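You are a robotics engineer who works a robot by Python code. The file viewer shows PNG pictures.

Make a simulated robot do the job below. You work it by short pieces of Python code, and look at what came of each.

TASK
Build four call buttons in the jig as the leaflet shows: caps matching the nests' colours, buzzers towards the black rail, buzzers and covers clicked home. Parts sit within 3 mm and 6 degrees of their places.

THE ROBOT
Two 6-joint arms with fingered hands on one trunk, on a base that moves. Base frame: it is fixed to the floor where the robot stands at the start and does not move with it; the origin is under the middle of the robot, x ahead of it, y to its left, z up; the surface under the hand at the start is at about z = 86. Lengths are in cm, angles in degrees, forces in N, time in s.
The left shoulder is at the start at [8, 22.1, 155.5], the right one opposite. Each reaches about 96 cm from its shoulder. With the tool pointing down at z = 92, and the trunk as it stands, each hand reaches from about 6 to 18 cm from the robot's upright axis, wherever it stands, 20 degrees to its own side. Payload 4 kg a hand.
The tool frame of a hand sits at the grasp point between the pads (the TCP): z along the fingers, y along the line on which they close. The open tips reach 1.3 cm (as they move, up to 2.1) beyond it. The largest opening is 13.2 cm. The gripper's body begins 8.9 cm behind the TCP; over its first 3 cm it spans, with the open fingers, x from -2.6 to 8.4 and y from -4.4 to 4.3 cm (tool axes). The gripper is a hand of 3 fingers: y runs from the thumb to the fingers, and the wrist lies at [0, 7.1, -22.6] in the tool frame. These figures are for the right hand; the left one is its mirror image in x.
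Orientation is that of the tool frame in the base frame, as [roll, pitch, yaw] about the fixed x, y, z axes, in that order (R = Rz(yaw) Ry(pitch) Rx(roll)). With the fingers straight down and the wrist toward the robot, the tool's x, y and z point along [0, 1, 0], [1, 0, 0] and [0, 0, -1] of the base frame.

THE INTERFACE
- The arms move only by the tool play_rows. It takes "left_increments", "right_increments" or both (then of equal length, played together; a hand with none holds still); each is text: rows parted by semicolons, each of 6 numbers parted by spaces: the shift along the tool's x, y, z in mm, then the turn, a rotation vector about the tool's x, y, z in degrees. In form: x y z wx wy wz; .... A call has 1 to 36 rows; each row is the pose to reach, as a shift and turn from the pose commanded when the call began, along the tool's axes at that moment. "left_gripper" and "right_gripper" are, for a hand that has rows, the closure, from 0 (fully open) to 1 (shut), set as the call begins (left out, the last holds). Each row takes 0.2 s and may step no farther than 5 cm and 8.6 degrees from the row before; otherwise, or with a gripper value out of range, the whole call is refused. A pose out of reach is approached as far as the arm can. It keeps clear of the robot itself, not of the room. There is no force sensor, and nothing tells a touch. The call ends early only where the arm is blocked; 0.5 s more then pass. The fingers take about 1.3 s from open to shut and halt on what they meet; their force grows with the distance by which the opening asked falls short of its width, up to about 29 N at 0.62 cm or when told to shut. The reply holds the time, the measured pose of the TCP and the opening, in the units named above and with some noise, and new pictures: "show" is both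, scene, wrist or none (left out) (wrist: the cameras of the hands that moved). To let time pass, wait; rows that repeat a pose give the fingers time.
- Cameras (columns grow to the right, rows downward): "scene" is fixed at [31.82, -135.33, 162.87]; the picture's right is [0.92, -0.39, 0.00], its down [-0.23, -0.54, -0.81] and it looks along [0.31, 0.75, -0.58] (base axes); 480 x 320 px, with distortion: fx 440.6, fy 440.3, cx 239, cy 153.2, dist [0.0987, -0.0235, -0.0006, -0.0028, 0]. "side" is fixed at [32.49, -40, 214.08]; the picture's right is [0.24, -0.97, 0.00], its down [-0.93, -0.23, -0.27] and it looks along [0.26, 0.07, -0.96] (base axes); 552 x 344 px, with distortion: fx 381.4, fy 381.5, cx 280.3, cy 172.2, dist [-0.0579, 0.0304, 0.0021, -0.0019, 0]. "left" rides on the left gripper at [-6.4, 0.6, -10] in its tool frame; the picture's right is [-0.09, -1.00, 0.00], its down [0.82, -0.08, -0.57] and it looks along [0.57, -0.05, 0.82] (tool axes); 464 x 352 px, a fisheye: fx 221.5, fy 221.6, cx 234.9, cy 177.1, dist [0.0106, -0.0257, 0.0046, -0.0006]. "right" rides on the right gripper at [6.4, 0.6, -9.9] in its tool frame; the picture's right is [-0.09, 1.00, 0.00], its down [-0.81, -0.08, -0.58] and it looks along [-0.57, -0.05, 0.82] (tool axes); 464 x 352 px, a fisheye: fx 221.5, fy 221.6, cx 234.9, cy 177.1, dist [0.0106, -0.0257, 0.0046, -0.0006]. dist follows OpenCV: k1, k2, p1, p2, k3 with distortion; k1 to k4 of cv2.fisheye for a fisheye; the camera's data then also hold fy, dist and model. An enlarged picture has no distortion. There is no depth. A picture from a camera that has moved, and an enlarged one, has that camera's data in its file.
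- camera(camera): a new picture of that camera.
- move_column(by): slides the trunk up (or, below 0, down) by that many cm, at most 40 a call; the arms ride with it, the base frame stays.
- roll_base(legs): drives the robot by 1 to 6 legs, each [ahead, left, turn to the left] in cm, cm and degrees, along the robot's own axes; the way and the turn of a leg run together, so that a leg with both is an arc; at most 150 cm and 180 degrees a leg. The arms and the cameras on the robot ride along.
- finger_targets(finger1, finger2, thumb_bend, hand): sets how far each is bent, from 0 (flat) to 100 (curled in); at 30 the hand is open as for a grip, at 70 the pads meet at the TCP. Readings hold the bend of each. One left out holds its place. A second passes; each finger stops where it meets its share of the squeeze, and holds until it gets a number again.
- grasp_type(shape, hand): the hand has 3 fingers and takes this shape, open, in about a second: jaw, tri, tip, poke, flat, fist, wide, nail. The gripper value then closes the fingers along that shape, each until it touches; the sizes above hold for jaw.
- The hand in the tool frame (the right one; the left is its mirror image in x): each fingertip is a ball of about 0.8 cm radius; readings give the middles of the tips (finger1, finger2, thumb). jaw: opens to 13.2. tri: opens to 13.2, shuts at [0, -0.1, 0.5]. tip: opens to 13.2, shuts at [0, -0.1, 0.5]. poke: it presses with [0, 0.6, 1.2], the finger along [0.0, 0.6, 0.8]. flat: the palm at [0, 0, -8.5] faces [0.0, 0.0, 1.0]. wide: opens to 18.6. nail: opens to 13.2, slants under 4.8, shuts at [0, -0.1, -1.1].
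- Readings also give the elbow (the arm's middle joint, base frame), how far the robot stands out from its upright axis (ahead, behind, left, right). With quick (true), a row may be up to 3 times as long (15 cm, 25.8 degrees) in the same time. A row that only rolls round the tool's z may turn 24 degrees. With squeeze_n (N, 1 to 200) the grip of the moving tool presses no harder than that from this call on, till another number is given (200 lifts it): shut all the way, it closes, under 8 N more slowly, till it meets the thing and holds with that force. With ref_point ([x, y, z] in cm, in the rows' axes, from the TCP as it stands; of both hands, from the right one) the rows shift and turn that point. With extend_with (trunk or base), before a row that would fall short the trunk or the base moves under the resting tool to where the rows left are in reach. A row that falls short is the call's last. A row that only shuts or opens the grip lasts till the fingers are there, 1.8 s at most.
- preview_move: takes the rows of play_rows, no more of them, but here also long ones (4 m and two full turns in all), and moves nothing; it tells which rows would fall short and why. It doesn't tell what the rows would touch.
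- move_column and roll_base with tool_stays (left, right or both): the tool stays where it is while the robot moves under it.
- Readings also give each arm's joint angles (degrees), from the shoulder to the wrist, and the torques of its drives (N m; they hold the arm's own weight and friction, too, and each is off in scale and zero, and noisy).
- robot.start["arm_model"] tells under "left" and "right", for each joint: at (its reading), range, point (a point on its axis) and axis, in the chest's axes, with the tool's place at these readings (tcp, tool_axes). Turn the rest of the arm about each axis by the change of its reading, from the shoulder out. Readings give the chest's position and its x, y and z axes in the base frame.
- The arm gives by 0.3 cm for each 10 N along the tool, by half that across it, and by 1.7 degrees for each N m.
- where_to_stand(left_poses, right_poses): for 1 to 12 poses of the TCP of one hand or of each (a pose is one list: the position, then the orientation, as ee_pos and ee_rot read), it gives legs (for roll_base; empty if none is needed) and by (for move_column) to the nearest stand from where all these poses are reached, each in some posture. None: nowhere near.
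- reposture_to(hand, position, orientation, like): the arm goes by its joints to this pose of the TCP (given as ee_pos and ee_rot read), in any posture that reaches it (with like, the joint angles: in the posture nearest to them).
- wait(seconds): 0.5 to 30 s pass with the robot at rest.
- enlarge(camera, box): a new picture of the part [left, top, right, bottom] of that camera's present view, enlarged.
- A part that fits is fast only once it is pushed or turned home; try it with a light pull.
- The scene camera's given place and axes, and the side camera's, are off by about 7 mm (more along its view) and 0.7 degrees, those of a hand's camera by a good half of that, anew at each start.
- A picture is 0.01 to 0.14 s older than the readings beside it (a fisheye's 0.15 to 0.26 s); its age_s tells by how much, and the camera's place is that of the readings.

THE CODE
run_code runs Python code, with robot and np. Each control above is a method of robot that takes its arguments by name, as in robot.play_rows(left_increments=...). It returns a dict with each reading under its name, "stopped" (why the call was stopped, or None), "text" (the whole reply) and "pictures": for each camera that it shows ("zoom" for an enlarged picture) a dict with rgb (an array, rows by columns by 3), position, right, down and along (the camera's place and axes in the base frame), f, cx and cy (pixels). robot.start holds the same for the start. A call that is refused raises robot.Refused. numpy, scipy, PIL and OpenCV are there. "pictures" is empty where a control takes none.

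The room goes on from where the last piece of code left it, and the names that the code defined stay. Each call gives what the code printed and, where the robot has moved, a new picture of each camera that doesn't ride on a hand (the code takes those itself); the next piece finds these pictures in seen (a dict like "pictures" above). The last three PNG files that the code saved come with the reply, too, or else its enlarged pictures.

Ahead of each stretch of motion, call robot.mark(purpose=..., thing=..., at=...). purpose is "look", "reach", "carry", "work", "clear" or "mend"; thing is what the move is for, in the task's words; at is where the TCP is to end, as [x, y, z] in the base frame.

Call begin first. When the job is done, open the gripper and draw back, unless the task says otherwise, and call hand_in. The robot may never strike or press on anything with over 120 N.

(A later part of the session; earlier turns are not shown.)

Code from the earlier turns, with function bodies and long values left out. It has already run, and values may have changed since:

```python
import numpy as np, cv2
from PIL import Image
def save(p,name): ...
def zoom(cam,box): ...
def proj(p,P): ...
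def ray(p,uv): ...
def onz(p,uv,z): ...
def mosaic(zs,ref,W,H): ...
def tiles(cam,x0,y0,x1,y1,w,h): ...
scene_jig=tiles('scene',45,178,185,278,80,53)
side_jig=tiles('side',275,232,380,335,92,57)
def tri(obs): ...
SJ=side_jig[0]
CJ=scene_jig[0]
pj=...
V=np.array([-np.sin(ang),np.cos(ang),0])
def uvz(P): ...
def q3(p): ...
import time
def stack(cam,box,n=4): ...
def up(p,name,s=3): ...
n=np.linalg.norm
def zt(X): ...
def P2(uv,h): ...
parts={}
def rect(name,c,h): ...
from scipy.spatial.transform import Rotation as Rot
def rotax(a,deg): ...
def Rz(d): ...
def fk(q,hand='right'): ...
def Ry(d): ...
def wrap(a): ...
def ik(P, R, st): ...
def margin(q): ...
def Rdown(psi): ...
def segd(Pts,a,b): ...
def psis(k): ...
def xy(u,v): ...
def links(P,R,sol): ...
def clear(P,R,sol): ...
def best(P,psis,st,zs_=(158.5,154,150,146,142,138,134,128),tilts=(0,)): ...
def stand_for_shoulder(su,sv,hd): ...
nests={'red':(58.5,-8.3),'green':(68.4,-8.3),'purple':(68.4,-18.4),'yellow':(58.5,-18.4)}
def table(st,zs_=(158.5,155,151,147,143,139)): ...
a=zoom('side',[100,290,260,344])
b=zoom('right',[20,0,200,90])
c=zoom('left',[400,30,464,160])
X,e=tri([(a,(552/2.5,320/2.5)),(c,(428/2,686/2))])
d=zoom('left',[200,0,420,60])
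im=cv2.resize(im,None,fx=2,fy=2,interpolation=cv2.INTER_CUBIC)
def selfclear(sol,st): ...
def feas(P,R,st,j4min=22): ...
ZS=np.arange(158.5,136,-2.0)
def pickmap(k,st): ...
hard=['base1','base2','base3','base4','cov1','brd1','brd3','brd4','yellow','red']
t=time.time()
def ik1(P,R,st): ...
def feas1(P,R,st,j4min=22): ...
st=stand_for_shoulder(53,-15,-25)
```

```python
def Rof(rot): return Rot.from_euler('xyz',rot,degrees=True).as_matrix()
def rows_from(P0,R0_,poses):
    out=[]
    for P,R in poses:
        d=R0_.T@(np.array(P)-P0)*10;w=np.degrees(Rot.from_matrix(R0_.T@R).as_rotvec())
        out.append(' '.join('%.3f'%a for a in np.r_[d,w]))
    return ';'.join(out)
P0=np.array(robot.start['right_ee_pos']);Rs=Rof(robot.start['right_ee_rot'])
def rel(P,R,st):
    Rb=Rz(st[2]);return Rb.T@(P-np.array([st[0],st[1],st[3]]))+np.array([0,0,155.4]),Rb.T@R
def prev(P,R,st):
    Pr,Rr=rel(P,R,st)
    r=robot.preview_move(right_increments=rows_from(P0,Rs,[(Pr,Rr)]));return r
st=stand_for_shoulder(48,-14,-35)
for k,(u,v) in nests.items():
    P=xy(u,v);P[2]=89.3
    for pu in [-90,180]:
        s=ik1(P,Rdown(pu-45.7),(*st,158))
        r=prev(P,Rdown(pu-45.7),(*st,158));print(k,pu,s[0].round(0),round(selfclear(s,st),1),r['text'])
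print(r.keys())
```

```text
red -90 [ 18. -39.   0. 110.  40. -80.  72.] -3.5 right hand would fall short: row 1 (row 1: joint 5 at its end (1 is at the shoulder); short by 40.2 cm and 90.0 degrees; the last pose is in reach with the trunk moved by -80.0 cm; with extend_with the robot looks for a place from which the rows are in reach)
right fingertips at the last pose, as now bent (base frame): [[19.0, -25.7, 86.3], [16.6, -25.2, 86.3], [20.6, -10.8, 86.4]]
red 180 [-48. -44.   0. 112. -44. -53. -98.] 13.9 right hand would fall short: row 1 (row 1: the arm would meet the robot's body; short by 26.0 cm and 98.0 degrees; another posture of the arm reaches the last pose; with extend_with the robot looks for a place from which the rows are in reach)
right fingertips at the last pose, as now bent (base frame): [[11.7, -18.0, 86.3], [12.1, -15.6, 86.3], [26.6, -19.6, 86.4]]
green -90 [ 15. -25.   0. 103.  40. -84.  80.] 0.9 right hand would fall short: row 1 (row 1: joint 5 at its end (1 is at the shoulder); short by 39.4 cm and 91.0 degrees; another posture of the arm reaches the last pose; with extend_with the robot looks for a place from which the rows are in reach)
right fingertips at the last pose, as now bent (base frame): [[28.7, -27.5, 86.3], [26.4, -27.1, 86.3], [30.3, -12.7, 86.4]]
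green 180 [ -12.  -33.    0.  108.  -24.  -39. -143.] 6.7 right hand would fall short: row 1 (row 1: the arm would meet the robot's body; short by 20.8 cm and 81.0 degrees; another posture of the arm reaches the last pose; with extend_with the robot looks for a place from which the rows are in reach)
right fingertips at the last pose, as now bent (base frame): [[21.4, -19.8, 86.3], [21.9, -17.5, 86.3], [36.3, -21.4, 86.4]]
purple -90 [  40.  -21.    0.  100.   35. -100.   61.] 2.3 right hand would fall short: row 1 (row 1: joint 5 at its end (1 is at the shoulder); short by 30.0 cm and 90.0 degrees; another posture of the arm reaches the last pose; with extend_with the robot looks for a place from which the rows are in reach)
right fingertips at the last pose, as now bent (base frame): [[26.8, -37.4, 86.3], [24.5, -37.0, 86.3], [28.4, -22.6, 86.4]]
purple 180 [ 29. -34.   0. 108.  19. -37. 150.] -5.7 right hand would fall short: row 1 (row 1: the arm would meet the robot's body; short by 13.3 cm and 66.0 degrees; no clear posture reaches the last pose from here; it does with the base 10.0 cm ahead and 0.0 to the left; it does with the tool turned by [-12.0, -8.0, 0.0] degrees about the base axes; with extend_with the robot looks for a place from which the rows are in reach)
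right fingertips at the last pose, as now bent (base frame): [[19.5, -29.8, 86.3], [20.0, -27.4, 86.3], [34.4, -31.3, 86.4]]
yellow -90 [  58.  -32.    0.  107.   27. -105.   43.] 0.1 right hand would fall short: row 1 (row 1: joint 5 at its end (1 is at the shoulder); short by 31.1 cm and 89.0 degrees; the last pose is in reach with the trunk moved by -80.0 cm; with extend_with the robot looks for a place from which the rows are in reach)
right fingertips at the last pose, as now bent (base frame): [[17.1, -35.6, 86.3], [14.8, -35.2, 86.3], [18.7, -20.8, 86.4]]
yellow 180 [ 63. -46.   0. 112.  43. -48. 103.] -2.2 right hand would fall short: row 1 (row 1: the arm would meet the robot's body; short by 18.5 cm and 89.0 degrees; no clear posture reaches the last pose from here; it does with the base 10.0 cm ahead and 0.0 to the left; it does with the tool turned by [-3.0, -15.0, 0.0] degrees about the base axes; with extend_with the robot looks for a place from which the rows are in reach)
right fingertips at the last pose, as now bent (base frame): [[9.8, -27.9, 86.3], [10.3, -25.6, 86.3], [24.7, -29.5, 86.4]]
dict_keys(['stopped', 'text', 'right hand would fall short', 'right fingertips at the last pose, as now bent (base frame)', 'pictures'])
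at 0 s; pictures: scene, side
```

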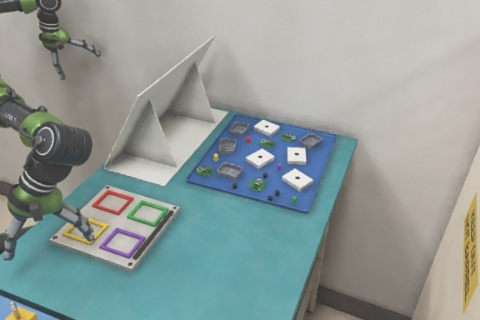

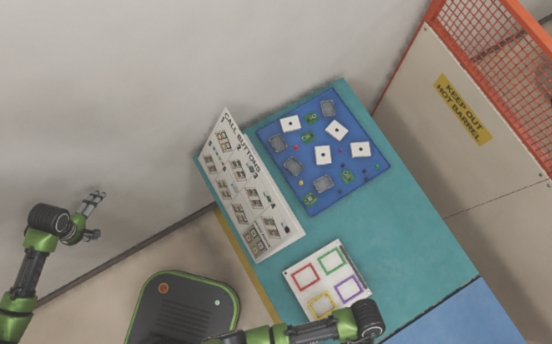

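```python
def show(st,partlist=None,jig=True,thr=2):
    print('stand',np.round(st,1),uvz(np.r_[st[:2],0]).round(1))
    print(' '*12+''.join('%4d'%z for z in ZS))
    for k in (parts if partlist is None else partlist):
        P=parts[k][0].copy();P[2]=87.9
        ps=psis(k) if k[:3] in('bas','cov','brd') else [-135.7,-90.7,-45.7,-0.7,44.3,89.3]
        for psi in ps:
            row=[feas1(P,Rdown(psi),(*st,z)) for z in ZS]
            if any(r.strip().lstrip('-').isdigit() and int(r)>=thr for r in row): print(k.ljust(6),'%5d'%wrap(psi+45.7),' '.join(row))
    if jig:
      for k,(u,v) in nests.items():
        P=xy(u,v);P[2]=89.3
        for pu in [-90,0,90,180]:
            row=[feas1(P,Rdown(pu-45.7),(*st,z)) for z in ZS]
            s=ik1(P,Rdown(pu-45.7),(*st,155))
            if any(r.strip().isdigit() for r in row): print(k.ljust(6),'%5d'%pu,' '.join(row), s[0].round(0),round(selfclear(s,st),1))
hardl=['base1','base2','base3','base4','cov1','brd1','brd3','brd4','yellow','red']
show(stand_for_shoulder(52,-17,-45.7),hardl,thr=3)
show(stand_for_shoulder(49,-16,-45.7),hardl,thr=3)
```

```text
stand [ 34.4 -28.1 -45.7] [44.2  4.9  0. ]
             158 156 154 152 150 148 146 144 142 140 138 136
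base1     -2   5   4   3   j   j   j   j   j   j   j   j   j
base1    -92   4   4   4   4   5   5   5   5   6   6   6   7
base2    -71  -1  -1  -2  -2  -1  -1   0   0   1   2   2   3
base2     18   7   4   2   0   j   j   j   j   j   j   j   j
base4   -111   r   r   r   r   r   r   r   r   5   4   2   1
cov1    -105   r   r   4   3   0  -2  -4  -4  -5  -4  -4  -3
brd1     -80   2   3   3   3   3   3   3   3   4   4   4   4
brd3     171   r   r   4   2  -1  -3  -5  -5  -5  -5  -4  -4
brd3     -98   7   4   2   0  -1  -1  -1  -1   0   0   0   1
brd3      -8   r   r   r   r   r   r   7   4   3   1   0   j
brd4    -175   r   r   r   r   r   r   4   0  -1  -2  -3  -4
brd4     -85   r   r   r   r   r   5   3   2   1   0  -1  -2
yellow   -89   0   0   0   0   1   1   1   2   2   3   3   3
yellow   -45   1   1   1   1   1   2   2   2   3   3   4   4
red      -45   8   5   2   1  -1  -1  -1  -1  -1   0   0   0
red        0   r   r   r   r   4   1  -1  -1   j   j   j   j
red       90   r   r   r   r   r   4   j   j   j   j   j   j
red      -90   7   7   7   7   7   7   7   7   7   j   j   j [-14. -46.   0. 118.  43. -67.  88.] 7.5
red        0   3   3   j   j   j   j   j   j   j   j   j   j [ -33.  -33.    0.  113.   22. -114.   36.] 10.9
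red      180   6   6   6   6   6   6   6   6   6   6   j   j [-94. -43.   0. 117. -41. -80. -76.] 8.3
green    -90  11  11  11  11  11  11  11  11  11  11  11  11 [ -6. -32.   0. 113.  41. -79.  88.] 4.6
green     90   1   1   j   j   j   j   j   j   j   j   j   j [ -44.  -23.    0.  107.  -30. -112.  -50.] 12.2
green    180   4   4   4   4   4   4   4   4   4   4   4   j [ -43.  -38.    0.  115.  -34.  -51. -121.] 12.8
purple    90   9   9   9   9   9   9   9   9   9   j   j   j [-19. -31.   0. 112. -38. -95. -70.] 8.1
yellow    90   8   8   8   8   8   8   8   j   j   j   j   j [ -41.  -44.    0.  117.  -30. -101.  -47.] 12.9
stand [ 33.  -25.3 -45.7] [41.2  5.9  0. ]
             158 156 154 152 150 148 146 144 142 140 138 136
base1     -2   4   3   2   j   j   j   j   j   j   j   j   j
base1    -92   3   3   3   3   4   4   4   4   4   5   5   5
base2     18   r   4   2  -1   j   j   j   j   j   j   j   j
base3      1   r   r   r   r   r   3   0  -3  -4  -5   j   j
base4   -111   r   r   r   r   r   r   r   r   r   4   2   1
cov1    -105   r   r   r   3   0  -2  -4  -5  -6  -6  -5  -5
brd1     -80   2   2   2   2   2   2   3   3   3   3   4   4
brd3     171   r   r   4   2  -1  -3  -5  -5  -5  -6  -6  -5
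brd3     -98   r   5   2   0  -2  -3  -2  -2  -2  -2  -1  -1
brd3      -8   r   r   r   r   r   r   r   5   3   2   0   j
brd4     -85   r   r   r   r   r   r   4   2   0  -1  -2  -3
yellow   -45   0   0  -1   0   0   0   1   1   2   2   3   3
red      -45   r   6   3   0  -2  -3  -2  -2  -2  -2  -2  -1
red        0   r   r   r   r   5   2  -1  -2   j   j   j   j
red      -90   7   7   7   7   7   7   7   7   7   7   j   j [ -4. -42.   0. 117.  41. -76.  83.] 4.4
red      180   6   6   6   6   6   6   6   6   6   6   j   j [-72. -44.   0. 117. -42. -66. -92.] 11.4
green    -90  11  11  11  11  11  11  11  11  11  11  11  11 [ -2. -28.   0. 110.  40. -83.  87.] 3.6
green     90   1   1   1   j   j   j   j   j   j   j   j   j [ -37.  -20.    0.  105.  -33. -109.  -57.] 10.7
green    180   4   4   4   4   4   4   4   4   4   4   4   j [ -32.  -35.    0.  114.  -28.  -47. -135.] 10.9
purple    90   9   9   9   9   9   9   9   9   9   9   j   j [-14. -27.   0. 110. -39. -93. -75.] 6.4
yellow    90   8   8   8   8   8   8   8   8   8   j   j   j [-26. -41.   0. 116. -35. -95. -61.] 9.9
at 0 s; pictures: none, as the robot has not moved
```

```python
show(stand_for_shoulder(52,-10.5,-45.7),['base1','base2','base3','base4'],thr=2)
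show(stand_for_shoulder(52,-17.5,-45.7),[k for k in parts if k not in hardl],jig=False,thr=3)
```

```text
stand [ 39.  -23.6 -45.7] [44.2 11.4  0. ]
             158 156 154 152 150 148 146 144 142 140 138 136
base1     -2   2   1   j   j   j   j   j   j   j   j   j   j
base1    -92   2   2   2   2   2   2   2   3   3   3   4   4
base2     18   2   0   j   j   j   j   j   j   j   j   j   j
base3      1   r   3   3   0  -2  -4  -4   j   j   j   j   j
base4   -111   r   r   r   r   6   4   3   2   0  -1  -2  -3
green     90   1   1   1   1   1   1   j   j   j   j   j   j [ -29.  -29.    0.  111.  -35. -102.  -62.] 10.4
green    180   4   4   4   4   4   4   4   4   4   4   j   j [ -13.  -42.    0.  117.  -15.  -36. -158.] 7.5
purple   -90  12  12   s   j   j   j   j   j   j   j   j   j [  42.  -23.    0.  108.   30. -111.   52.] 0.7
purple    90   9   9   9   9   9   9   9   9   9   9   9   9 [  3. -32.   0. 113. -41. -81. -86.] 2.1
yellow   -90  10   j   j   j   j   j   j   j   j   j   j   j [  67.  -32.    0.  113.   17. -117.   26.] 2.2
yellow   180   7   6   5   5   4   4   3   2   1   0   j   j [ 94. -45.   0. 117.  41. -79.  76.] 10.5
stand [ 34.  -28.5 -45.7] [44.2  4.4  0. ]
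             158 156 154 152 150 148 146 144 142 140 138 136
cov2     -71   r   r   r   r  10   7   6   5   4   3   3   2
cov2     108   r   r   r   r   r   r   r   r   r   r   r   4
cov2    -161   r   r   9   5   2   1   0  -1  -1  -1  -1   0
cov3    -115   3   2   1   1   1   2   2   3   3   4   5   5
cov3     -25   r  10   7   5   4   3   2   2   2   2   j   j
cov3     154   4   2   0  -2  -3  -3  -2  -1   0   0   0   0
cov4     -25   r   r   r   r   r   r  12  10   9   8   j   j
cov4     154   r   r   8   5   4   3   2   1   1   2   2   2
cov4    -115  11   9   8   7   6   5   5   5   5   6   6   6
brd2      86   9   6   4   3   j   j   j   j   j   j   j   j
brd2     176   3   2   2   2   2   3   3   4   4   5   5   6
brd2     -93   7   7   7   7   7   7   8   8   9   9  10  10
brd2      -3  12  10   8   7   j   j   j   j   j   j   j   j
bz1      -89   7   6   6   6   6   6   7   7   7   8   8   8
bz1      -45  10   9   7   7   6   5   5   5   6   6   6   6
bz1        0   r   r  10   8   6   j   j   j   j   j   j   j
bz1       45   r   r   r   9   j   j   j   j   j   j   j   j
bz1       90   r   r   7   4   3   j   j   j   j   j   j   j
bz1      135   5   3   2   1   0   0   1   2   2   2   2   3
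bz2      -89  10  10   9   9   8   8   8   9   9   9   9   9
bz2      -45  15  12  11  10   9   8   8   8   8   8   j   j
bz2        0   r   r   r  12  10   j   j   j   j   j   j   j
bz2       90   r   r   9   7   5   4   j   j   j   j   j   j
bz2      135   7   6   4   4   4   4   4   4   4   4   5   5
bz3      -89  11  10  10   9  10  10  10  10  10  10  10  10
bz3      -45  13  12  11  10   9   8   8   8   8   j   j   j
bz3        0   r  15  12  10   j   j   j   j   j   j   j   j
bz3       45   r   r  12   j   j   j   j   j   j   j   j   j
bz3       90  12   9   7   6   5   4   j   j   j   j   j   j
bz3      135   6   5   4   4   4   4   5   6   6   6   6   6
bz4      -89   7   7   7   7   8   8   8   8   9   9   9  10
bz4      -45   8   8   7   7   8   8   8   9   9  10   j   j
bz4        0   8   7   j   j   j   j   j   j   j   j   j   j
bz4       45   6   j   j   j   j   j   j   j   j   j   j   j
bz4       90   3   2   2   j   j   j   j   j   j   j   j   j
bz4      135   1   1   1   1   1   1   2   2   3   3   4   j
purple   -89   9   7   6   5   5   4   4   4   5   5   5   5
purple   -45   r   r  11   8   6   5   5   4   4   4   4   4
purple     0   r   r   r   r   r  10   8   j   j   j   j   j
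purple    90   r   r   r   r   r   8   5   j   j   j   j   j
purple   135   r   r   7   4   2   0   0  -1  -2  -1  -1   0
green    -89  14  12  11  10   9   9   8   8   9   9   9   9
green    -45   r   r   r  14  12  11  10   9   9   9   9   j
green     90   r   r   r   r  10   8   7   6   j   j   j   j
green    135   r  10   7   6   5   4   4   4   4   4   5   5
at 0 s; pictures: none, as the robot has not moved
```

```python
from scipy.ndimage import gaussian_filter1d
from scipy.spatial.transform import Slerp
import pickle
LOG=[]
class G: pass
S=G();S.r=robot.start
def upd(r):
    if 'right_ee_pos' in r: S.r=r;LOG.append({k:v for k,v in r.items() if k not in('pictures',)})
    return r
def ee(h='right'): return np.array(S.r[h+'_ee_pos']),Rof(S.r[h+'_ee_rot'])
def stand():
    c=S.r['chest position'];b=S.r['robot x, y, heading'];return ((c[0]+b[0])/2,(c[1]+b[1])/2,b[2],c[2])
S.cmd={h:ee(h) for h in('left','right')}
def W(u,v,z): return xy(u,v)+np.array([0,0,z])
def RU(pu): return Rdown(pu-45.7)
def fkw(q,st,hand='right'):
    p,R,pts,_=fk(q,hand);Rb=Rz(st[2]);o=np.array([st[0],st[1],st[3]]);return o+Rb@p,Rb@R
def dense(start,wps,st=None,hand='right',N=40):
    Ps=[start[0]];Rs_=[start[1]]
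    for w in wps:
        P0_,R0__=Ps[-1],Rs_[-1];P1,R1=np.array(w[0],float),w[1];mode=w[2] if len(w)>2 else 'L'
        if mode=='L':
            sl=Slerp([0,1],Rot.from_matrix([R0__,R1]))
            for t in np.linspace(0,1,N+1)[1:]: Ps.append(P0_+(P1-P0_)*t);Rs_.append(sl(t).as_matrix())
        else:
            qa=ik1(P0_,R0__,st)[0] if mode=='J' else mode[0];qb=ik1(P1,R1,st)[0] if mode=='J' else mode[1]
            Pa,Ra=fkw(qa,st,hand);Pb,Rb=fkw(qb,st,hand)
            ea=Rot.from_matrix(R0__@Ra.T).as_rotvec();eb=Rot.from_matrix(R1@Rb.T).as_rotvec()
            for t in np.linspace(0,1,N+1)[1:]:
                P,R=fkw(qa+(qb-qa)*t,st,hand);Ps.append(P+(P0_-Pa)*(1-t)+(P1-Pb)*t);Rs_.append(Rot.from_rotvec(ea*(1-t)+eb*t).as_matrix()@R)
    return np.array(Ps),np.array(Rs_)
def timing(Ps,Rs_,vmax=4.4,wmax=8.0,smooth=0.5,nrows=None,ein=(0.3,0.65),eout=(0.65,0.35,0.12)):
    q=Rot.from_matrix(Rs_).as_quat()
    for i in range(1,len(q)):
        if q[i]@q[i-1]<0:q[i]*=-1
    def cost(Ps,q):
        da=np.degrees((Rot.from_quat(q[1:])*Rot.from_quat(q[:-1]).inv()).magnitude())
        return np.r_[0,np.cumsum(np.maximum(n(np.diff(Ps,axis=0),axis=1)/vmax,da/wmax)+1e-9)]
    s=cost(Ps,q);X=np.c_[Ps,q]
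    m=max(20,int(s[-1]*20));si=np.linspace(0,s[-1],m);X=np.stack([np.interp(si,s,X[:,k]) for k in range(7)],1)
    if smooth:
        pad=m-1;Xp=np.r_[2*X[0]-X[:0:-1],X,2*X[-1]-X[-2::-1]]
        X=gaussian_filter1d(Xp,smooth*m/s[-1],axis=0,mode='nearest')[pad:pad+m];X[0]=np.r_[Ps[0],q[0]];X[-1]=np.r_[Ps[-1],q[-1]]
    s=cost(X[:,:3],X[:,3:]);T=s[-1]
    base=sum(ein)+sum(eout)
    k=max(0,int(np.ceil(T-base))) if nrows is None else nrows-len(ein)-len(eout)
    inc=np.r_[ein,np.ones(k),eout];sr=np.cumsum(inc)/inc.sum()*T
    Y=np.stack([np.interp(sr,s,X[:,k]) for k in range(7)],1)
    return [(y[:3],Rot.from_quat(y[3:]).as_matrix()) for y in Y]
def check(poses,st=None,verbose=False):
    st=st or stand();res=[]
    for i,(P,R) in enumerate(poses):
        s=ik1(P,R,st)
        if s is None: print('row',i,'out of reach');res.append([np.nan]*6);continue
        c,w=clear(P,R,s);low=min((P+R@np.array([0,y,1.6]))[2] for y in(-4,4))
        res.append([c,w,selfclear(s,st),margin(s[0]),s[0][3],low])
        if verbose: print(i,uvz(P).round(1),s[0][[0,1,3,4,5,6]].round(0),np.round(res[-1],1))
    res=np.array(res);print(len(poses),'rows; min leaflet,wall,self,jmargin,J4,low:',np.nanmin(res,0).round(1));return res
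def brief(r):
    P,R=ee();print('t',r['time_s'],'stop',r['stopped'],'uvz',uvz(P).round(2),'err',(P-S.cmd['right'][0]).round(2),np.degrees(Rot.from_matrix(R@S.cmd['right'][1].T).as_rotvec()).round(1),'w',r['right_width'],'chest',r['chest position'][2],'q',r['right_joint angles'])
def play(poses,grip=None,left=None,**kw):
    for i in range(0,len(poses),36):
        ch=poses[i:i+36];a=dict(right_increments=rows_from(*S.cmd['right'],ch))
        if grip is not None and i==0:a['right_gripper']=float(grip)
        if left is not None: a['left_increments']=rows_from(*S.cmd['left'],left[i:i+36])
        r=upd(robot.play_rows(**a,**kw));S.cmd['right']=ch[-1]
        if left is not None:S.cmd['left']=left[i:i+36][-1]
        brief(r)
        if r['stopped']: print(r['text']);break
    return r
def pv(poses,left=None):
    a=dict(right_increments=rows_from(*S.cmd['right'],poses[:36]))
    if left is not None:a['left_increments']=rows_from(*S.cmd['left'],left[:36])
    print(robot.preview_move(**a)['text'])
CAL=[]
def zoom_at(cam,P,half=40):
    # enlarged picture round a world point
    p=robot.camera(camera=cam)['pictures'][cam];uv=projraw(p,P)[0]
    Wd,Hd=p['rgb'].shape[1],p['rgb'].shape[0];hh=half if cam in('left','right') else half*Hd/Wd
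    x=np.clip(uv[0],half,Wd-half);y=np.clip(uv[1],hh,Hd-hh)
    return zoom(cam,[float(x-half),float(y-hh),float(x+half),float(y+hh)])
def projraw(p,P):
    D=np.atleast_2d(P)-p['position'];c=np.stack([D@p['right'],D@p['down'],D@p['along']],1)
    if p.get('model')=='fisheye':
        r=np.hypot(c[:,0],c[:,1]);th=np.arctan2(r,c[:,2]);k=p['dist'];td=th*(1+k[0]*th**2+k[1]*th**4+k[2]*th**6+k[3]*th**8)
        return np.stack([p['cx']+p['f']*td*c[:,0]/r,p['cy']+p['fy']*td*c[:,1]/r],1)
    x=c[:,0]/c[:,2];y=c[:,1]/c[:,2];r2=x*x+y*y;k=p.get('dist',np.zeros(5));g=1+k[0]*r2+k[1]*r2*r2
    return np.stack([p['cx']+p['f']*x*g,p['cy']+p['f']*y*g],1)
V0=[zoom_at('right',W(u,v,87.6),55) for u,v in [(58.5,-18.4),(68.4,-18.4),(68.4,-8.3)]]
CAL.append(('start',V0,dict(LOG[-1]) if LOG else None))
Image.fromarray(np.hstack([z['rgb'] for z in V0])).save('a.png');print([(z['f'],z['cx'],z['cy'],z['along']) for z in V0])
st0=stand()
qL=np.array([-6,-32,0,32,0,-38,0.]);PL,RL=fkw(qL,st0,'left');print(PL)
dl=dense(S.cmd['left'],[(PL,RL,(np.array(S.r['left_joint angles']),qL))],st0,'left')
left1=timing(*dl);Pst,Rst=W(73,-15,94.5),RU(92)
right1=timing(*dense(S.cmd['right'],[(Pst,Rst)]),nrows=len(left1))
check(right1);print(max((p+R@np.array([1.2,8.2,1]))@V for p,R in left1));pv(right1,left1)
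for u0,v0,th in [(0,0,45.7),(11,2,23),(22,0,0),(33,5,0),(44.2,10.6,0)]:
    o=xy(u0,v0);check([(Pst,Rst)],(o[0],o[1],th-45.7,155.5),True)
```

```text
[(480.2, -26.1, 614.3, array([-0.0525, -0.5707, -0.8195])), (398.4, -176.5, 431.0, array([-0.0525, -0.5707, -0.8195])), (258.3, -90.0, 553.7, array([-0.0525, -0.5707, -0.8195]))]
[-18.6364154   24.86023886  64.62982582]
19 rows; min leaflet,wall,self,jmargin,J4,low: [ 8.4 49.1 17.7  7.  66.  92.5]
47.69380467374361
left hand would fall short: row 12 (row 12: the arm would meet the robot's body; short by 3.6 cm and 1.0 degrees; another posture of the arm reaches the last pose; with extend_with the robot looks for a place from which the rows are in reach)
left fingertips at the last pose, as now bent (base frame): [[-11.4, 23.2, 64.4], [-11.2, 25.6, 64.4], [-26.1, 25.9, 63.9]]
right fingertips at the last pose, as now bent (base frame): [[44.4, -56.4, 94.2], [46.2, -58.1, 94.2], [35.0, -68.0, 94.3]]
0 [ 73.  -15.   94.5] [ 44.  22.  66. -40. -88. -89.] [ 8.4 49.1 21.4 26.8 65.7 92.9]
1 rows; min leaflet,wall,self,jmargin,J4,low: [ 8.4 49.1 21.4 26.8 65.7 92.9]
0 [ 73.  -15.   94.5] [ 14.  13.  78. -40. -96. -86.] [ 9.1 49.1 18.6 19.4 78.5 92.9]
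1 rows; min leaflet,wall,self,jmargin,J4,low: [ 9.1 49.1 18.6 19.4 78.5 92.9]
0 [ 73.  -15.   94.5] [ -18.   11.   82.  -39. -102.  -79.] [ 9.6 49.1 16.6 12.9 81.5 92.9]
1 rows; min leaflet,wall,self,jmargin,J4,low: [ 9.6 49.1 16.6 12.9 81.5 92.9]
0 [ 73.  -15.   94.5] [ -16.   -8.  103.  -40. -103.  -83.] [  9.6  49.1  10.9  12.4 102.7  92.9]
1 rows; min leaflet,wall,self,jmargin,J4,low: [  9.6  49.1  10.9  12.4 102.7  92.9]
0 [ 73.  -15.   94.5] [ -9. -26. 117. -40. -95. -85.] [  9.2  49.1   5.4  19.6 117.4  92.9]
1 rows; min leaflet,wall,self,jmargin,J4,low: [  9.2  49.1   5.4  19.6 117.4  92.9]
at 0 s; pictures: scene, side, a.png
```

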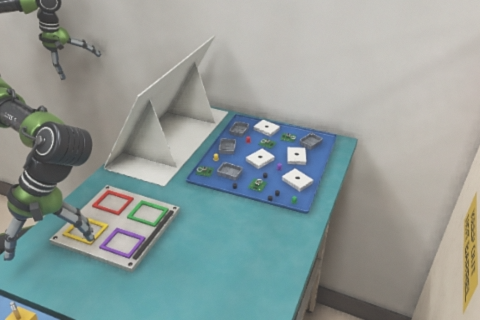

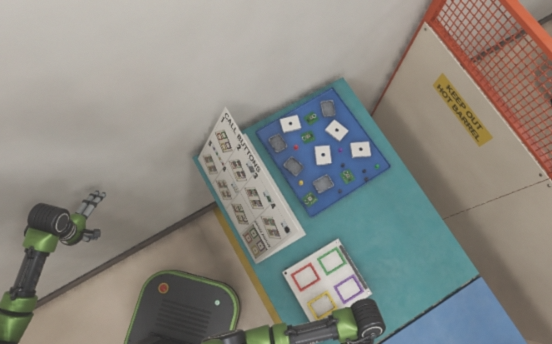

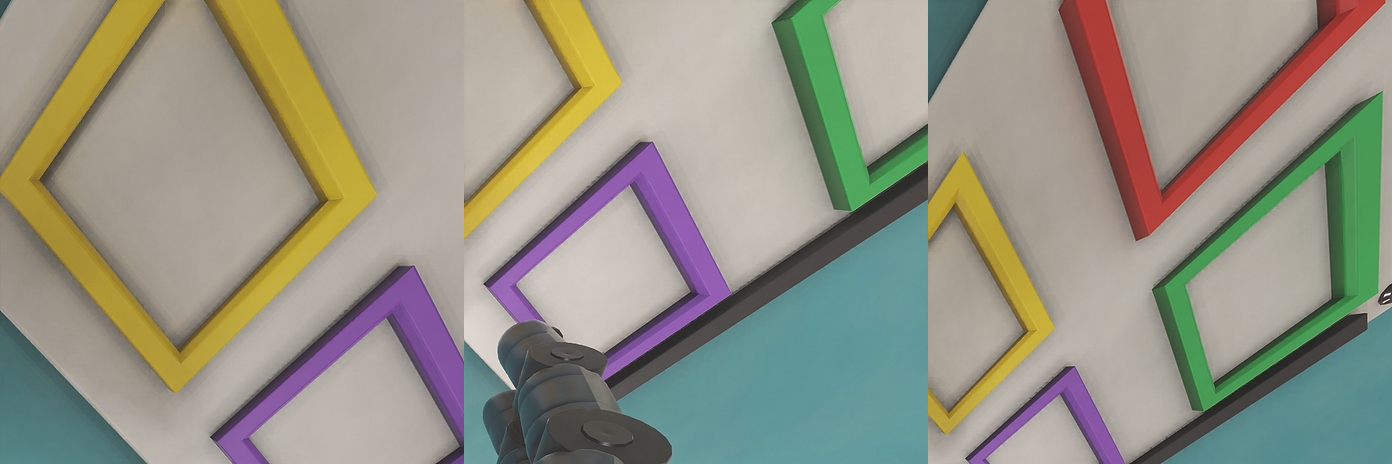

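```python
for qL in ([-12,-32,0,32,0,-38,0],[-6,-32,0,32,0,-38,50],[-6,-32,0,32,0,-38,-50],[-15,-36,0,40,0,-40,0]):
    qL=np.array(qL,float);PL,RL=fkw(qL,st0,'left');pts=fk(qL,'left')[2]
    left1=timing(*dense(S.cmd['left'],[(PL,RL,(np.array(S.r['left_joint angles']),qL))],st0,'left'))
    print(qL,PL.round(1),'elbow',pts[3].round(1),'wrist',pts[5].round(1),'cam',(PL+RL@[-6.4,.6,-10]).round(1),[round((p+R@np.array([1.2,8.2,1]))@V,1) for p,R in left1[:4]])
    print(robot.preview_move(left_increments=rows_from(*S.cmd['left'],left1))['text'])
```

```text
[-12. -32.   0.  32.   0. -38.   0.] [-18.2  27.6  64.6] elbow [ -8.4  25.7 -33.8] wrist [-12.1  26.4 -68. ] cam [-19.3  21.3  74.6] [np.float64(47.6), np.float64(46.7), np.float64(45.0), np.float64(43.1)]
left hand would fall short: row 12, 13, 14, 15, 16, 17, 18, 19 (row 12: the arm would meet the robot's body; short by 3.3 cm and 1.0 degrees; another posture of the arm reaches the last pose; with extend_with the robot looks for a place from which the rows are in reach)
left fingertips at the last pose, as now bent (base frame): [[-11.2, 25.2, 64.4], [-10.7, 27.5, 64.4], [-25.6, 29.5, 63.9]]
[ -6. -32.   0.  32.   0. -38.  50.] [-20.5  32.1  66.6] elbow [ -8.7  23.9 -33.8] wrist [-12.4  24.3 -68. ] cam [-15.6  22.8  72.3] [np.float64(47.9), np.float64(47.4), np.float64(46.4), np.float64(45.1)]
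left hand would fall short: row 12, 13, 14, 15, 16, 17, 18, 19 (row 12: the arm can't take that pose from this posture; short by 4.1 cm and 3.0 degrees; another posture of the arm reaches the last pose; with extend_with the robot looks for a place from which the rows are in reach)
left fingertips at the last pose, as now bent (base frame): [[-13.7, 35.5, 67.1], [-14.9, 37.1, 68.2], [-26.8, 28.8, 64.7]]
[ -6. -32.   0.  32.   0. -38. -50.] [-21.9  18.2  66.6] elbow [ -8.7  23.9 -33.8] wrist [-12.4  24.3 -68. ] cam [-23.8  18.9  78.4] [np.float64(47.5), np.float64(46.3), np.float64(44.1), np.float64(41.8)]
left hand would fall short: row 12, 16, 17, 18, 19, 20 (row 12: the arm would meet the robot's body; short by 1.3 cm and 1.0 degrees; no clear posture reaches the last pose from here; it does with the base 10.0 cm ahead and 0.0 to the left and the trunk moved by -15.0; with extend_with the robot looks for a place from which the rows are in reach)
left fingertips at the last pose, as now bent (base frame): [[-17.6, 12.6, 68.3], [-16.0, 14.0, 67.2], [-27.4, 23.3, 64.7]]
[-15. -36.   0.  40.   0. -40.   0.] [-17.   28.8  65.5] elbow [-10.4  27.1 -32.6] wrist [-11.8  27.4 -67. ] cam [-18.8  22.6  75.5] [np.float64(47.6), np.float64(46.5), np.float64(44.7), np.float64(42.7)]
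left hand would fall short: row 12, 13, 14, 15, 16, 17, 18, 19 (row 12: the arm can't take that pose from this posture; short by 3.6 cm and 1.0 degrees; another posture of the arm reaches the last pose; with extend_with the robot looks for a place from which the rows are in reach)
left fingertips at the last pose, as now bent (base frame): [[-10.2, 26.0, 65.5], [-9.6, 28.3, 65.5], [-24.3, 31.0, 64.5]]
at 0 s; pictures: scene, side
```

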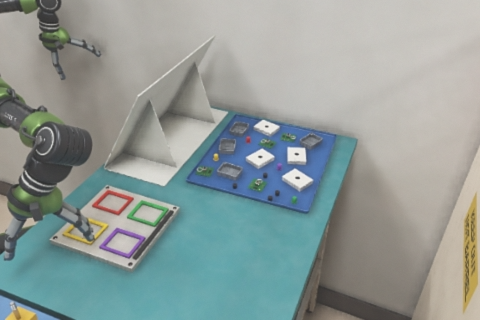

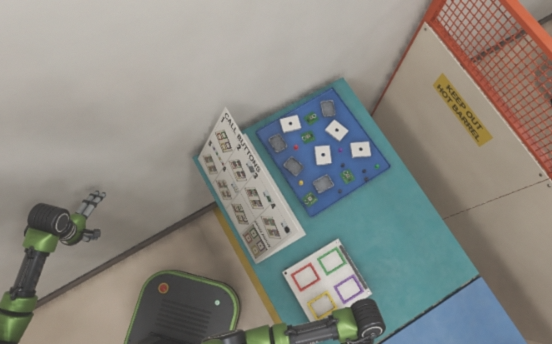

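```python
qL=np.array([-8,-32,0,32,0,-38,0.]);PL,RL=fkw(qL,st0,'left')
robot.mark(purpose='clear',thing='left arm out of the way of the table and leaflet',at=PL.round(1).tolist())
r=upd(robot.reposture_to(hand='left',position=PL.tolist(),orientation=Rot.from_matrix(RL).as_euler('xyz',degrees=True).tolist(),like=qL.tolist()))
print(r['text']);S.cmd['left']=ee('left')
right1=timing(*dense(S.cmd['right'],[(Pst,Rst)]))
robot.mark(purpose='reach',thing='first base (housing) in the tray',at=Pst.round(1).tolist())
r=play(right1);print(r['text'])
p=robot.camera(camera='right')['pictures']['right'];save(p,'a.png');print({k:v for k,v in p.items() if k!='rgb'})
```

```text
time_s: 3.0
left_ee_pos: [-18.58, 25.72, 64.72]
left_ee_rot: [177.7, -0.1, 82.0]
left_width: 13.2
left_shape: jaw
left_bend: [30.0, 30.0, 30.0]
left_fingertips: [[-1.17, 7.3, 0.47], [1.24, 7.43, 0.49], [0.02, -7.46, 0.44]]
left_joint angles: [-7.9, -31.6, 0.0, 30.9, -0.2, -37.0, 0.0]
left_joint torques: [0.68, -7.14, -0.37, -1.93, -0.01, -0.5, 0.07]
left_elbow: [-8.19, 24.27, 121.65]
right_ee_pos: [21.38, -62.5, 94.12]
right_ee_rot: [-179.9, -0.1, 90.0]
right_width: 13.19
right_shape: jaw
right_bend: [30.0, 30.0, 30.0]
right_fingertips: [[1.2, 7.47, 0.46], [-1.14, 7.41, 0.5], [0.04, -7.52, 0.34]]
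right_joint angles: [63.1, 11.0, 0.0, 80.9, -37.2, -108.5, -70.0]
right_joint torques: [0.29, 11.74, -0.38, 6.75, -0.58, -0.23, 0.04]
right_elbow: [13.17, -31.76, 119.56]
trunk travel left (down, up): [-80.8, 3.2]
robot x, y, heading: [-0.09, 0.07, 0.0]
stands out: [34.8, 29.0, 30.0, 67.5]
chest position: [0.01, -0.1, 155.55]
chest axes: [[1.0, 0.0, 0.0], [0.0, 1.0, 0.0008], [0.0, -0.0008, 1.0]]
t 5.7 stop None uvz [ 72.96 -14.93  94.61] err [0.02 0.07 0.11] [ 0.3  0.  -0. ] w 13.19 chest 155.53 q [43.6, 21.4, 0.0, 67.0, -39.9, -88.9, -89.0]
time_s: 5.7
left_ee_pos: [-18.53, 25.71, 64.73]
left_ee_rot: [177.8, -0.1, 82.0]
left_width: 13.2
left_shape: jaw
left_bend: [30.0, 30.0, 30.0]
left_fingertips: [[-1.17, 7.3, 0.47], [1.24, 7.43, 0.49], [0.02, -7.46, 0.44]]
left_joint angles: [-7.8, -31.6, 0.0, 31.0, -0.2, -37.1, 0.0]
left_joint torques: [0.42, -6.87, -0.09, -2.41, 0.08, -0.43, 0.05]
left_elbow: [-8.19, 24.27, 121.65]
right_ee_pos: [40.27, -62.65, 94.61]
right_ee_rot: [179.8, -0.2, 136.3]
right_width: 13.19
right_shape: jaw
right_bend: [30.0, 30.0, 30.0]
right_fingertips: [[1.2, 7.47, 0.46], [-1.14, 7.41, 0.5], [0.04, -7.52, 0.34]]
right_joint angles: [43.6, 21.4, 0.0, 67.0, -39.9, -88.9, -89.0]
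right_joint torques: [-0.11, 14.37, -0.57, 6.93, -0.62, -0.11, 0.0]
right_elbow: [20.23, -34.03, 122.05]
right joints allow a turn about the tool's z of: [70.0, -70.0]
trunk travel left (down, up): [-80.8, 3.2]
robot x, y, heading: [-0.09, 0.07, 0.0]
stands out: [51.8, 29.0, 30.0, 69.5]
chest position: [0.16, -0.12, 155.53]
chest axes: [[1.0, 0.0, -0.0005], [0.0, 1.0, 0.0008], [0.0005, -0.0008, 1.0]]
{'position': array([ 35.99, -57.77, 104.61]), 'right': array([0.7546, 0.6561, 0.0011]), 'down': array([ 0.5372, -0.6188,  0.5731]), 'along': array([ 0.3768, -0.4318, -0.8195]), 'f': 221.5, 'cx': 234.9, 'cy': 177.1, 'fy': 221.6, 'dist': array([ 0.0106, -0.0257,  0.0046, -0.0006]), 'model': 'fisheye', 'age_s': 0.236}
at 6 s; pictures: scene, side, a.png
```

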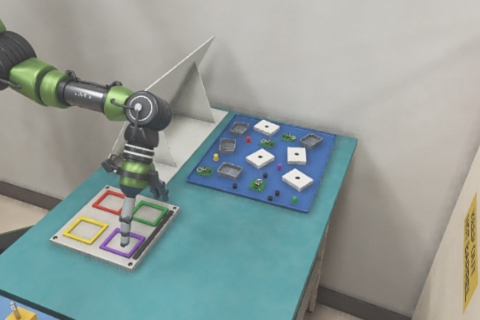

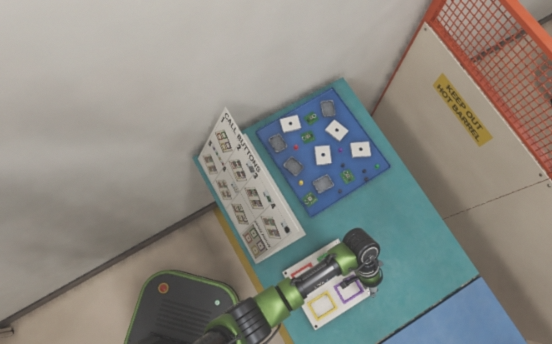

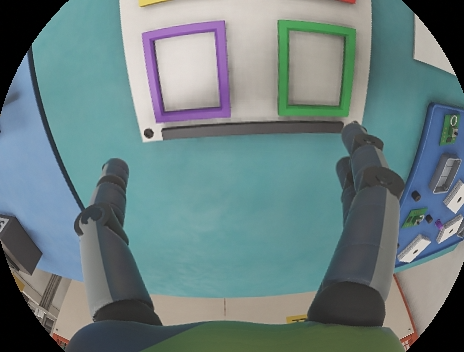

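```python
V1=[zoom_at('right',W(u,v,87.6),52) for u,v in [(68.4,-18.4),(68.4,-8.3),(62,-18.4),(62,-8.3)]]
Image.fromarray(np.hstack([z['rgb'] for z in V1[:3]])).save('a.png')
V1t=[zoom_at('right',W(u,v,87.0),35) for u,v in [(73,12.7),(80,14.8),(88,13),(97,18)]]
Image.fromarray(np.hstack([z['rgb'] for z in V1t[:3]])).save('b.png')
SJ2=[zoom_at('side',W(u,v,88.5),46) for u,v in [(58.5,-18.4)]]
CJ2=[zoom_at('scene',W(u,v,88.5),35) for u,v in [(58.5,-18.4)]]
z=zoom_at('right',W(71.3,-16,87.6),16);up(z,'c.png',2)
```

```text
at 6 s; pictures: a.png, b.png, c.png
```

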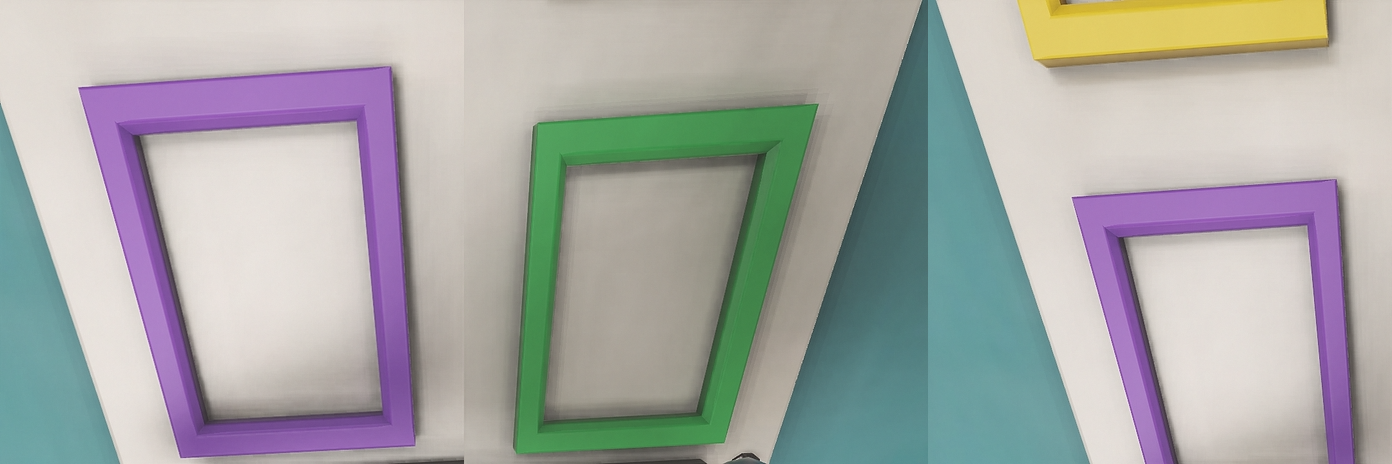

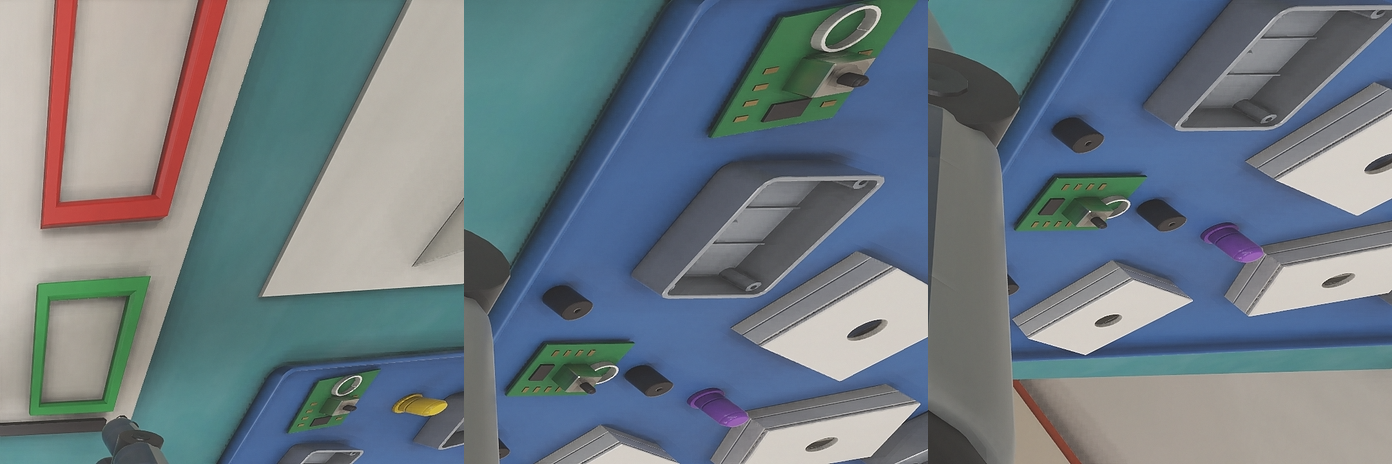

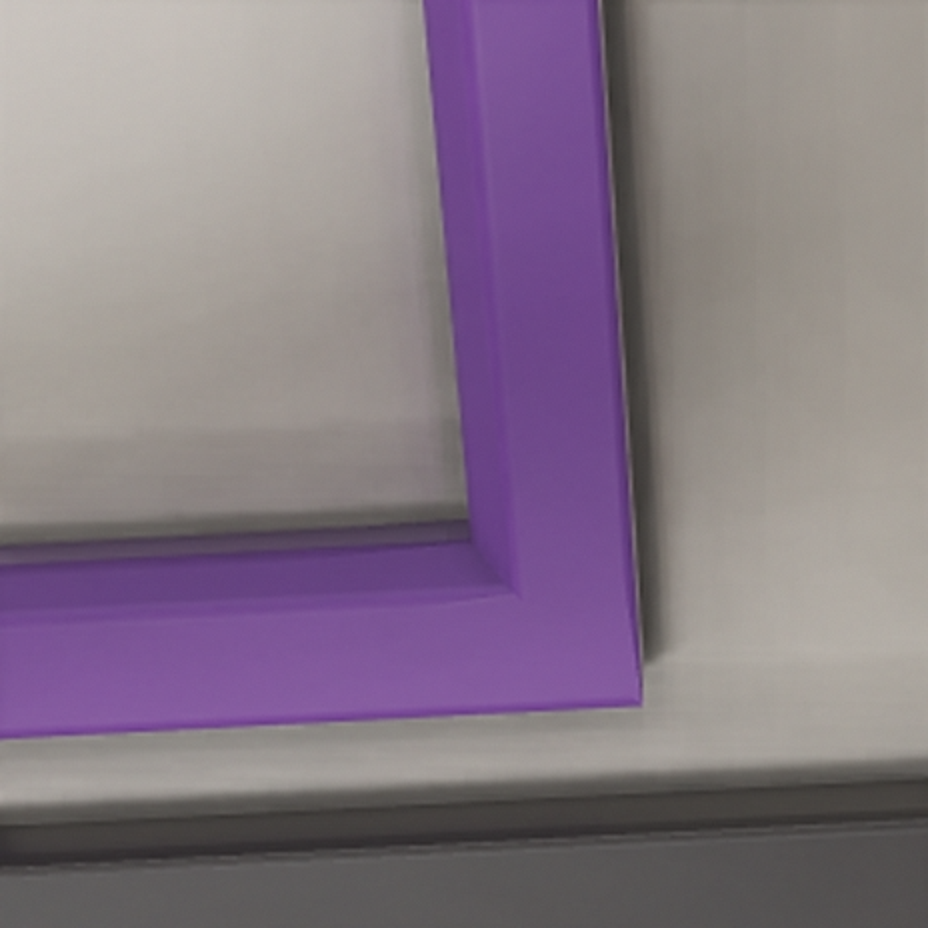

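```python
from scipy.optimize import least_squares
from scipy.ndimage import map_coordinates
def camname(p):
    if n(p['position']-np.array([32.49,-40,214.08]))<0.1: return 'side'
    if n(p['position']-np.array([31.82,-135.33,162.87]))<0.1: return 'scene'
    return 'hand'
PAR={}
for c in('side','scene','hand'):
    for i in range(6): PAR[f'{c}{i}']=0.0
def CK(c): return [f'{c}{i}' for i in range(6)]
def campose(p,par=None):
    par=par or PAR;c=camname(p);d=np.array([par[f'{c}{i}'] for i in range(6)])
    Rn=np.stack([p['right'],p['down'],p['along']],1);u_,_,vt=np.linalg.svd(Rn);Rn=u_@vt
    return p['position']+Rn@d[:3],Rn@Rot.from_rotvec(np.radians(d[3:])).as_matrix()
def cc(p,par=None):
    o,R=campose(p,par);q=dict(p);q.update(position=o,right=R[:,0],down=R[:,1],along=R[:,2]);return q
def pj_(o,R,p,P):
    c=(P-o)@R;return np.stack([p['cx']+p['f']*c[:,0]/c[:,2],p['cy']+p['f']*c[:,1]/c[:,2]],1)
def cproj(p,P,par=None): return pj_(*campose(p,par),p,np.atleast_2d(P))
PAR.update(ju=63.45,jv=-13.35,jz=87.2,jyaw=0.0,du=4.95,dv=5.05,nA=3.82,nB=3.07,nh=0.5,na=3.05,nb=2.35,nh2=0.25)
SG={'red':(-1,1),'green':(1,1),'purple':(1,-1),'yellow':(-1,-1)}
def nestpose(k,par=None):
    par=par or PAR;R=Rz(par['jyaw']-45.7);return W(par['ju'],par['jv'],par['jz'])+R@np.array([SG[k][0]*par['du'],SG[k][1]*par['dv'],0]),R
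def ncorner(code,par):
    k={'r':'red','g':'green','p':'purple','y':'yellow'}[code[0]];o,R=nestpose(k,par);s={'1':(-1,1),'2':(1,1),'3':(1,-1),'4':(-1,-1)}[code[1]]
    return o+R@np.array([s[0]*par['nA'],s[1]*par['nB'],par['nh']])
obs=[(V1[0],'p4',(79,88)),(V1[0],'p1',(391,67)),(V1[0],'p2',(414,445)),(V1[0],'p3',(181,457)),(V1[1],'g4',(74,124)),(V1[1],'g1',(354,104)),(V1[1],'g2',(261,442)),(V1[1],'g3',(54,452)),
(V0[0],'y2',(376,193)),(V0[0],'y3',(175,391)),(V0[0],'p1',(413,266)),(V0[1],'p1',(188,142)),(V0[1],'p4',(20,284)),(V0[1],'p2',(265,292))]
for k,(a_,b_) in pj.items():
    if len(k)==2 and k[0] in 'rgpy': obs+=[(SJ,k,a_),(CJ,k,b_)]
PRI={}
for c,(t_,r_) in {'side':(0.7,0.6),'scene':(0.7,0.6),'hand':(0.35,0.35)}.items():
    for i in range(6): PRI[f'{c}{i}']=(0,t_ if i<3 else r_)
def solve(resf,free,par=None,pri=None,loss='linear',fs=1.0):
    par=dict(par or PAR);pri={**PRI,**(pri or {})}
    def f(x):
        par.update(zip(free,x));r=resf(par)
        if loss=='cauchy': r=np.sign(r)*fs*np.sqrt(np.log1p((r/fs)**2))
        return np.r_[r,[(par[k]-pri[k][0])/pri[k][1] for k in free if k in pri]]
    x0=np.array([par[k] for k in free]);off=x0-1.0
    s=least_squares(lambda y:f(y+off),np.ones(len(free)),diff_step=1e-5,max_nfev=25);par.update(zip(free,s.x+off))
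    try: sd_=np.sqrt(np.diag(np.linalg.inv(s.jac.T@s.jac)))
    except: sd_=np.zeros(len(free))
    return par,dict(zip(free,sd_))
def pr(par,free,sd_=None): print(' '.join(f'{k}={par[k]:.3f}'+(f'({sd_[k]:.3f})' if sd_ else '') for k in free))
free=CK('side')+CK('scene')+CK('hand')+['ju','jv','jz','jyaw','du','dv','nA','nB']
resf=lambda par:np.concatenate([cproj(p,ncorner(k,par),par)[0]-uv for p,k,uv in obs])
par,sd_=solve(resf,free);pr(par,free,sd_);print(np.abs(resf(par)).max(),resf(par).std());PAR.update(par)

# ---- edge fitting ----
def seg(a,b,step=0.15,trim=0.12):
    a=np.array(a,float);b=np.array(b,float);L=n(b-a);m=step if isinstance(step,int) else max(2,int(L/step));t=np.linspace(trim/L,1-trim/L,m)[:,None]
    return a+(b-a)*t,np.tile((b-a)/L,(m,1))
def feat(p,kind):
    key='_'+kind
    if key not in p:
        im=p['rgb'].astype(np.float32)
        if kind=='chroma': im=((im.max(2)-im.min(2))/(im.max(2)+25)*255)[...,None]
        p[key]=cv2.GaussianBlur(im,(0,0),0.7).reshape(im.shape)
    return p[key]
def measure(p,uv,nr,w,kind,pol,thr):
    im=feat(p,kind);s=np.arange(-w-1,w+1.01,0.5);tn=np.stack([-nr[:,1],nr[:,0]],1)
    prof=0
    for o in(-1.5,0,1.5):
        X=uv[:,None,:]+s[None,:,None]*nr[:,None,:]+o*tn[:,None,:]
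        prof=prof+np.stack([map_coordinates(im[...,c],[X[...,1],X[...,0]],order=1,mode='nearest') for c in range(im.shape[2])],-1)/3
    g=prof[:,2:]-prof[:,:-2];sg=s[1:-1]
    g=n(g,axis=2)/np.sqrt(g.shape[2]) if pol==0 else (g.mean(2)*pol)
    gw=g*np.exp(-0.5*(sg/(w*0.9))**2)
    i=np.clip(gw[:,1:-1].argmax(1)+1,1,len(sg)-2);ar=np.arange(len(uv));a,b,c=g[ar,i-1],g[ar,i],g[ar,i+1]
    den=a-2*b+c;off=np.where(den<-1e-6,0.5*(a-c)/np.minimum(den,-1e-6),0)
    ok=(b>thr)&(b>=a)&(b>=c)
    return sg[i]+np.clip(off,-1,1)*0.5,ok
def efit(views,model,free,par=None,ws=(8,4,2.5),pri=None,sig=1.0,maskf=None):
    # model(par,campos0,view)-> list of (P,T,kind,pol,thr); pol: sign of the change toward T x view normal side given by 'out' points
    par=dict(par or PAR)
    for w in ws:
        data=[]
        for p in views:
            o,R=campose(p,par);E=model(par,o,p);Hh,Ww=p['rgb'].shape[:2];sel=[];ms=[];ns=[];uvs=[]
            for e in E:
                P,T=e[0],e[1];kind,thr=(e[2],e[3]) if len(e)>2 else('rgb',5);uv=pj_(o,R,p,P);t=pj_(o,R,p,P+T*0.01)-uv;t/=n(t,axis=1,keepdims=True)+1e-12;nr=np.stack([t[:,1],-t[:,0]],1);pol=0
                if len(e)>4 and e[4] is not None:
                    nr*=np.sign(((pj_(o,R,p,P+e[4]*0.01)-uv)*nr).sum(1))[:,None];pol=1
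                ok=((P-o)@R[:,2]>1)&(uv[:,0]>w+2)&(uv[:,0]<Ww-w-3)&(uv[:,1]>w+2)&(uv[:,1]<Hh-w-3)
                if maskf is not None: ok&=maskf(p,P,o,par)
                d=np.zeros(len(P))
                if ok.any():
                    dd,o2=measure(p,uv[ok],nr[ok],w,kind,pol,thr);d[ok]=dd;ok[ok]=o2
                sel.append(ok);ms.append(uv+nr*d[:,None]);ns.append(nr);uvs.append(uv)
            if E: sel=np.concatenate(sel);data.append((p,o,sel,np.concatenate(ms)[sel],np.concatenate(ns)[sel]))
        def resf(par,split=False):
            out=[]
            for p,o0,sel,m_,nr in data:
                P=np.concatenate([e[0] for e in model(par,o0,p)])[sel];out.append(((cproj(p,P,par)-m_)*nr).sum(1)/sig)
            return out if split else np.concatenate(out)
        par,sd_=solve(resf,free,par,pri,'cauchy',max(0.7,w/4)/sig)
    rs=resf(par,True);efit.info=[(len(r),round(float(np.median(np.abs(r))*sig),2) if len(r) else None) for r in rs];efit.data=data
    return par,sd_
def overlay(p,model,par=None,s=2,crop=None):
    par=par or PAR;o,R=campose(p,par);im=cv2.resize(p['rgb'],None,fx=s,fy=s,interpolation=cv2.INTER_CUBIC)
    for e in model(par,o,p):
        for x,y in (pj_(o,R,p,e[0])+.5)*s-.5:
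            if abs(x)<5000 and abs(y)<5000: cv2.circle(im,(int(round(x*4)),int(round(y*4))),4,(255,0,255),-1,cv2.LINE_AA,2)
    return im
SIDES=[(np.array([1.,0,0]),np.array([0,1.,0])),(np.array([-1.,0,0]),np.array([0,1.,0])),(np.array([0,1.,0]),np.array([1.,0,0])),(np.array([0,-1.,0]),np.array([1.,0,0]))]
Z=np.array([0,0,1.])
def rectside(o,R,i,A,B,z,m=14,trim=0.2):
    nn,tt=SIDES[i];d,l=(A,B) if i<2 else (B,A);P,T=seg(nn*d-tt*l+Z*z,nn*d+tt*l+Z*z,m,trim);return o+P@R.T,T@R.T
def faces(o,R,i,A,B,cam):
    nn=SIDES[i][0];return (R.T@(cam-o))@nn-(A if i<2 else B)
def m_nest(k,par,cam,inner=True):
    o,R=nestpose(k,par);o0,R0_=nestpose(k);E=[]
    for i in range(4):
        nn=R0_@SIDES[i][0]
        f=faces(o0,R0_,i,3.82,3.07,cam)>0
        E.append((*rectside(o,R,i,par['nA'],par['nB'],0 if f else par['nh']),'chroma',12,-nn))
        if inner:
            f=faces(o0,R0_,i,3.05,2.35,cam);ang_=f/(cam[2]-o0[2])
            if ang_<0.8: E.append((*rectside(o,R,i,par['na'],par['nb'],0 if f<0 else par['nh2'],trim=0.5),'chroma',12,nn))
    return E
def m_jig(par,cam,p): return sum([m_nest(k,par,cam) for k in SG],[])
views=V0+V1+side_jig+scene_jig+SJ2+CJ2
free=CK('side')+CK('scene')+CK('hand')+['ju','jv','jz','jyaw','du','dv','nA','nB','nh','na','nb','nh2']
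t=time.time();par,sd_=efit(views,m_jig,free,ws=(5,2.5));pr(par,free,sd_);print(efit.info,time.time()-t)
Image.fromarray(np.hstack([overlay(v,m_jig,par,1.5) for v in (V0[1],V1[1])])).save('a.png')
```

```text
side0=0.002(0.605) side1=-0.368(0.604) side2=-0.605(0.521) side3=0.065(0.273) side4=-0.154(0.273) side5=0.236(0.250) scene0=-0.555(0.446) scene1=0.021(0.390) scene2=0.266(0.502) scene3=-0.417(0.164) scene4=0.402(0.215) scene5=-0.355(0.209) hand0=0.240(0.091) hand1=-0.308(0.182) hand2=-0.060(0.287) hand3=-0.116(0.221) hand4=0.184(0.175) hand5=-0.176(0.208) ju=63.391(0.076) jv=-12.985(0.068) jz=86.991(0.364) jyaw=-0.080(0.236) du=4.997(0.026) dv=5.102(0.026) nA=3.843(0.020) nB=3.141(0.017)
4.014247058825674 0.8752169887272866
side0=-0.111(0.401) side1=-0.252(0.446) side2=-0.163(0.484) side3=0.036(0.198) side4=-0.018(0.185) side5=0.249(0.221) scene0=-0.195(0.388) scene1=0.127(0.284) scene2=0.007(0.471) scene3=-0.423(0.035) scene4=0.304(0.183) scene5=-0.211(0.135) hand0=0.148(0.073) hand1=-0.093(0.167) hand2=-0.014(0.281) hand3=0.284(0.040) hand4=0.120(0.129) hand5=-0.101(0.184) ju=63.456(0.068) jv=-13.101(0.061) jz=86.972(0.359) jyaw=-0.157(0.224) du=5.008(0.024) dv=5.108(0.024) nA=3.862(0.019) nB=3.157(0.015) nh=0.578(0.007) na=3.079(0.015) nb=2.377(0.012) nh2=0.359(0.007)
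[(92, 0.13), (131, 0.18), (234, 0.14), (88, 0.08), (94, 0.17), (74, 0.08), (99, 0.22), (232, 0.18), (215, 0.18), (227, 0.18), (240, 0.17), (112, 0.07), (171, 0.09), (145, 0.12), (179, 0.19), (104, 0.12), (99, 0.15), (173, 0.16), (145, 0.19)] 34.67126202583313
at 6 s; pictures: a.png
```

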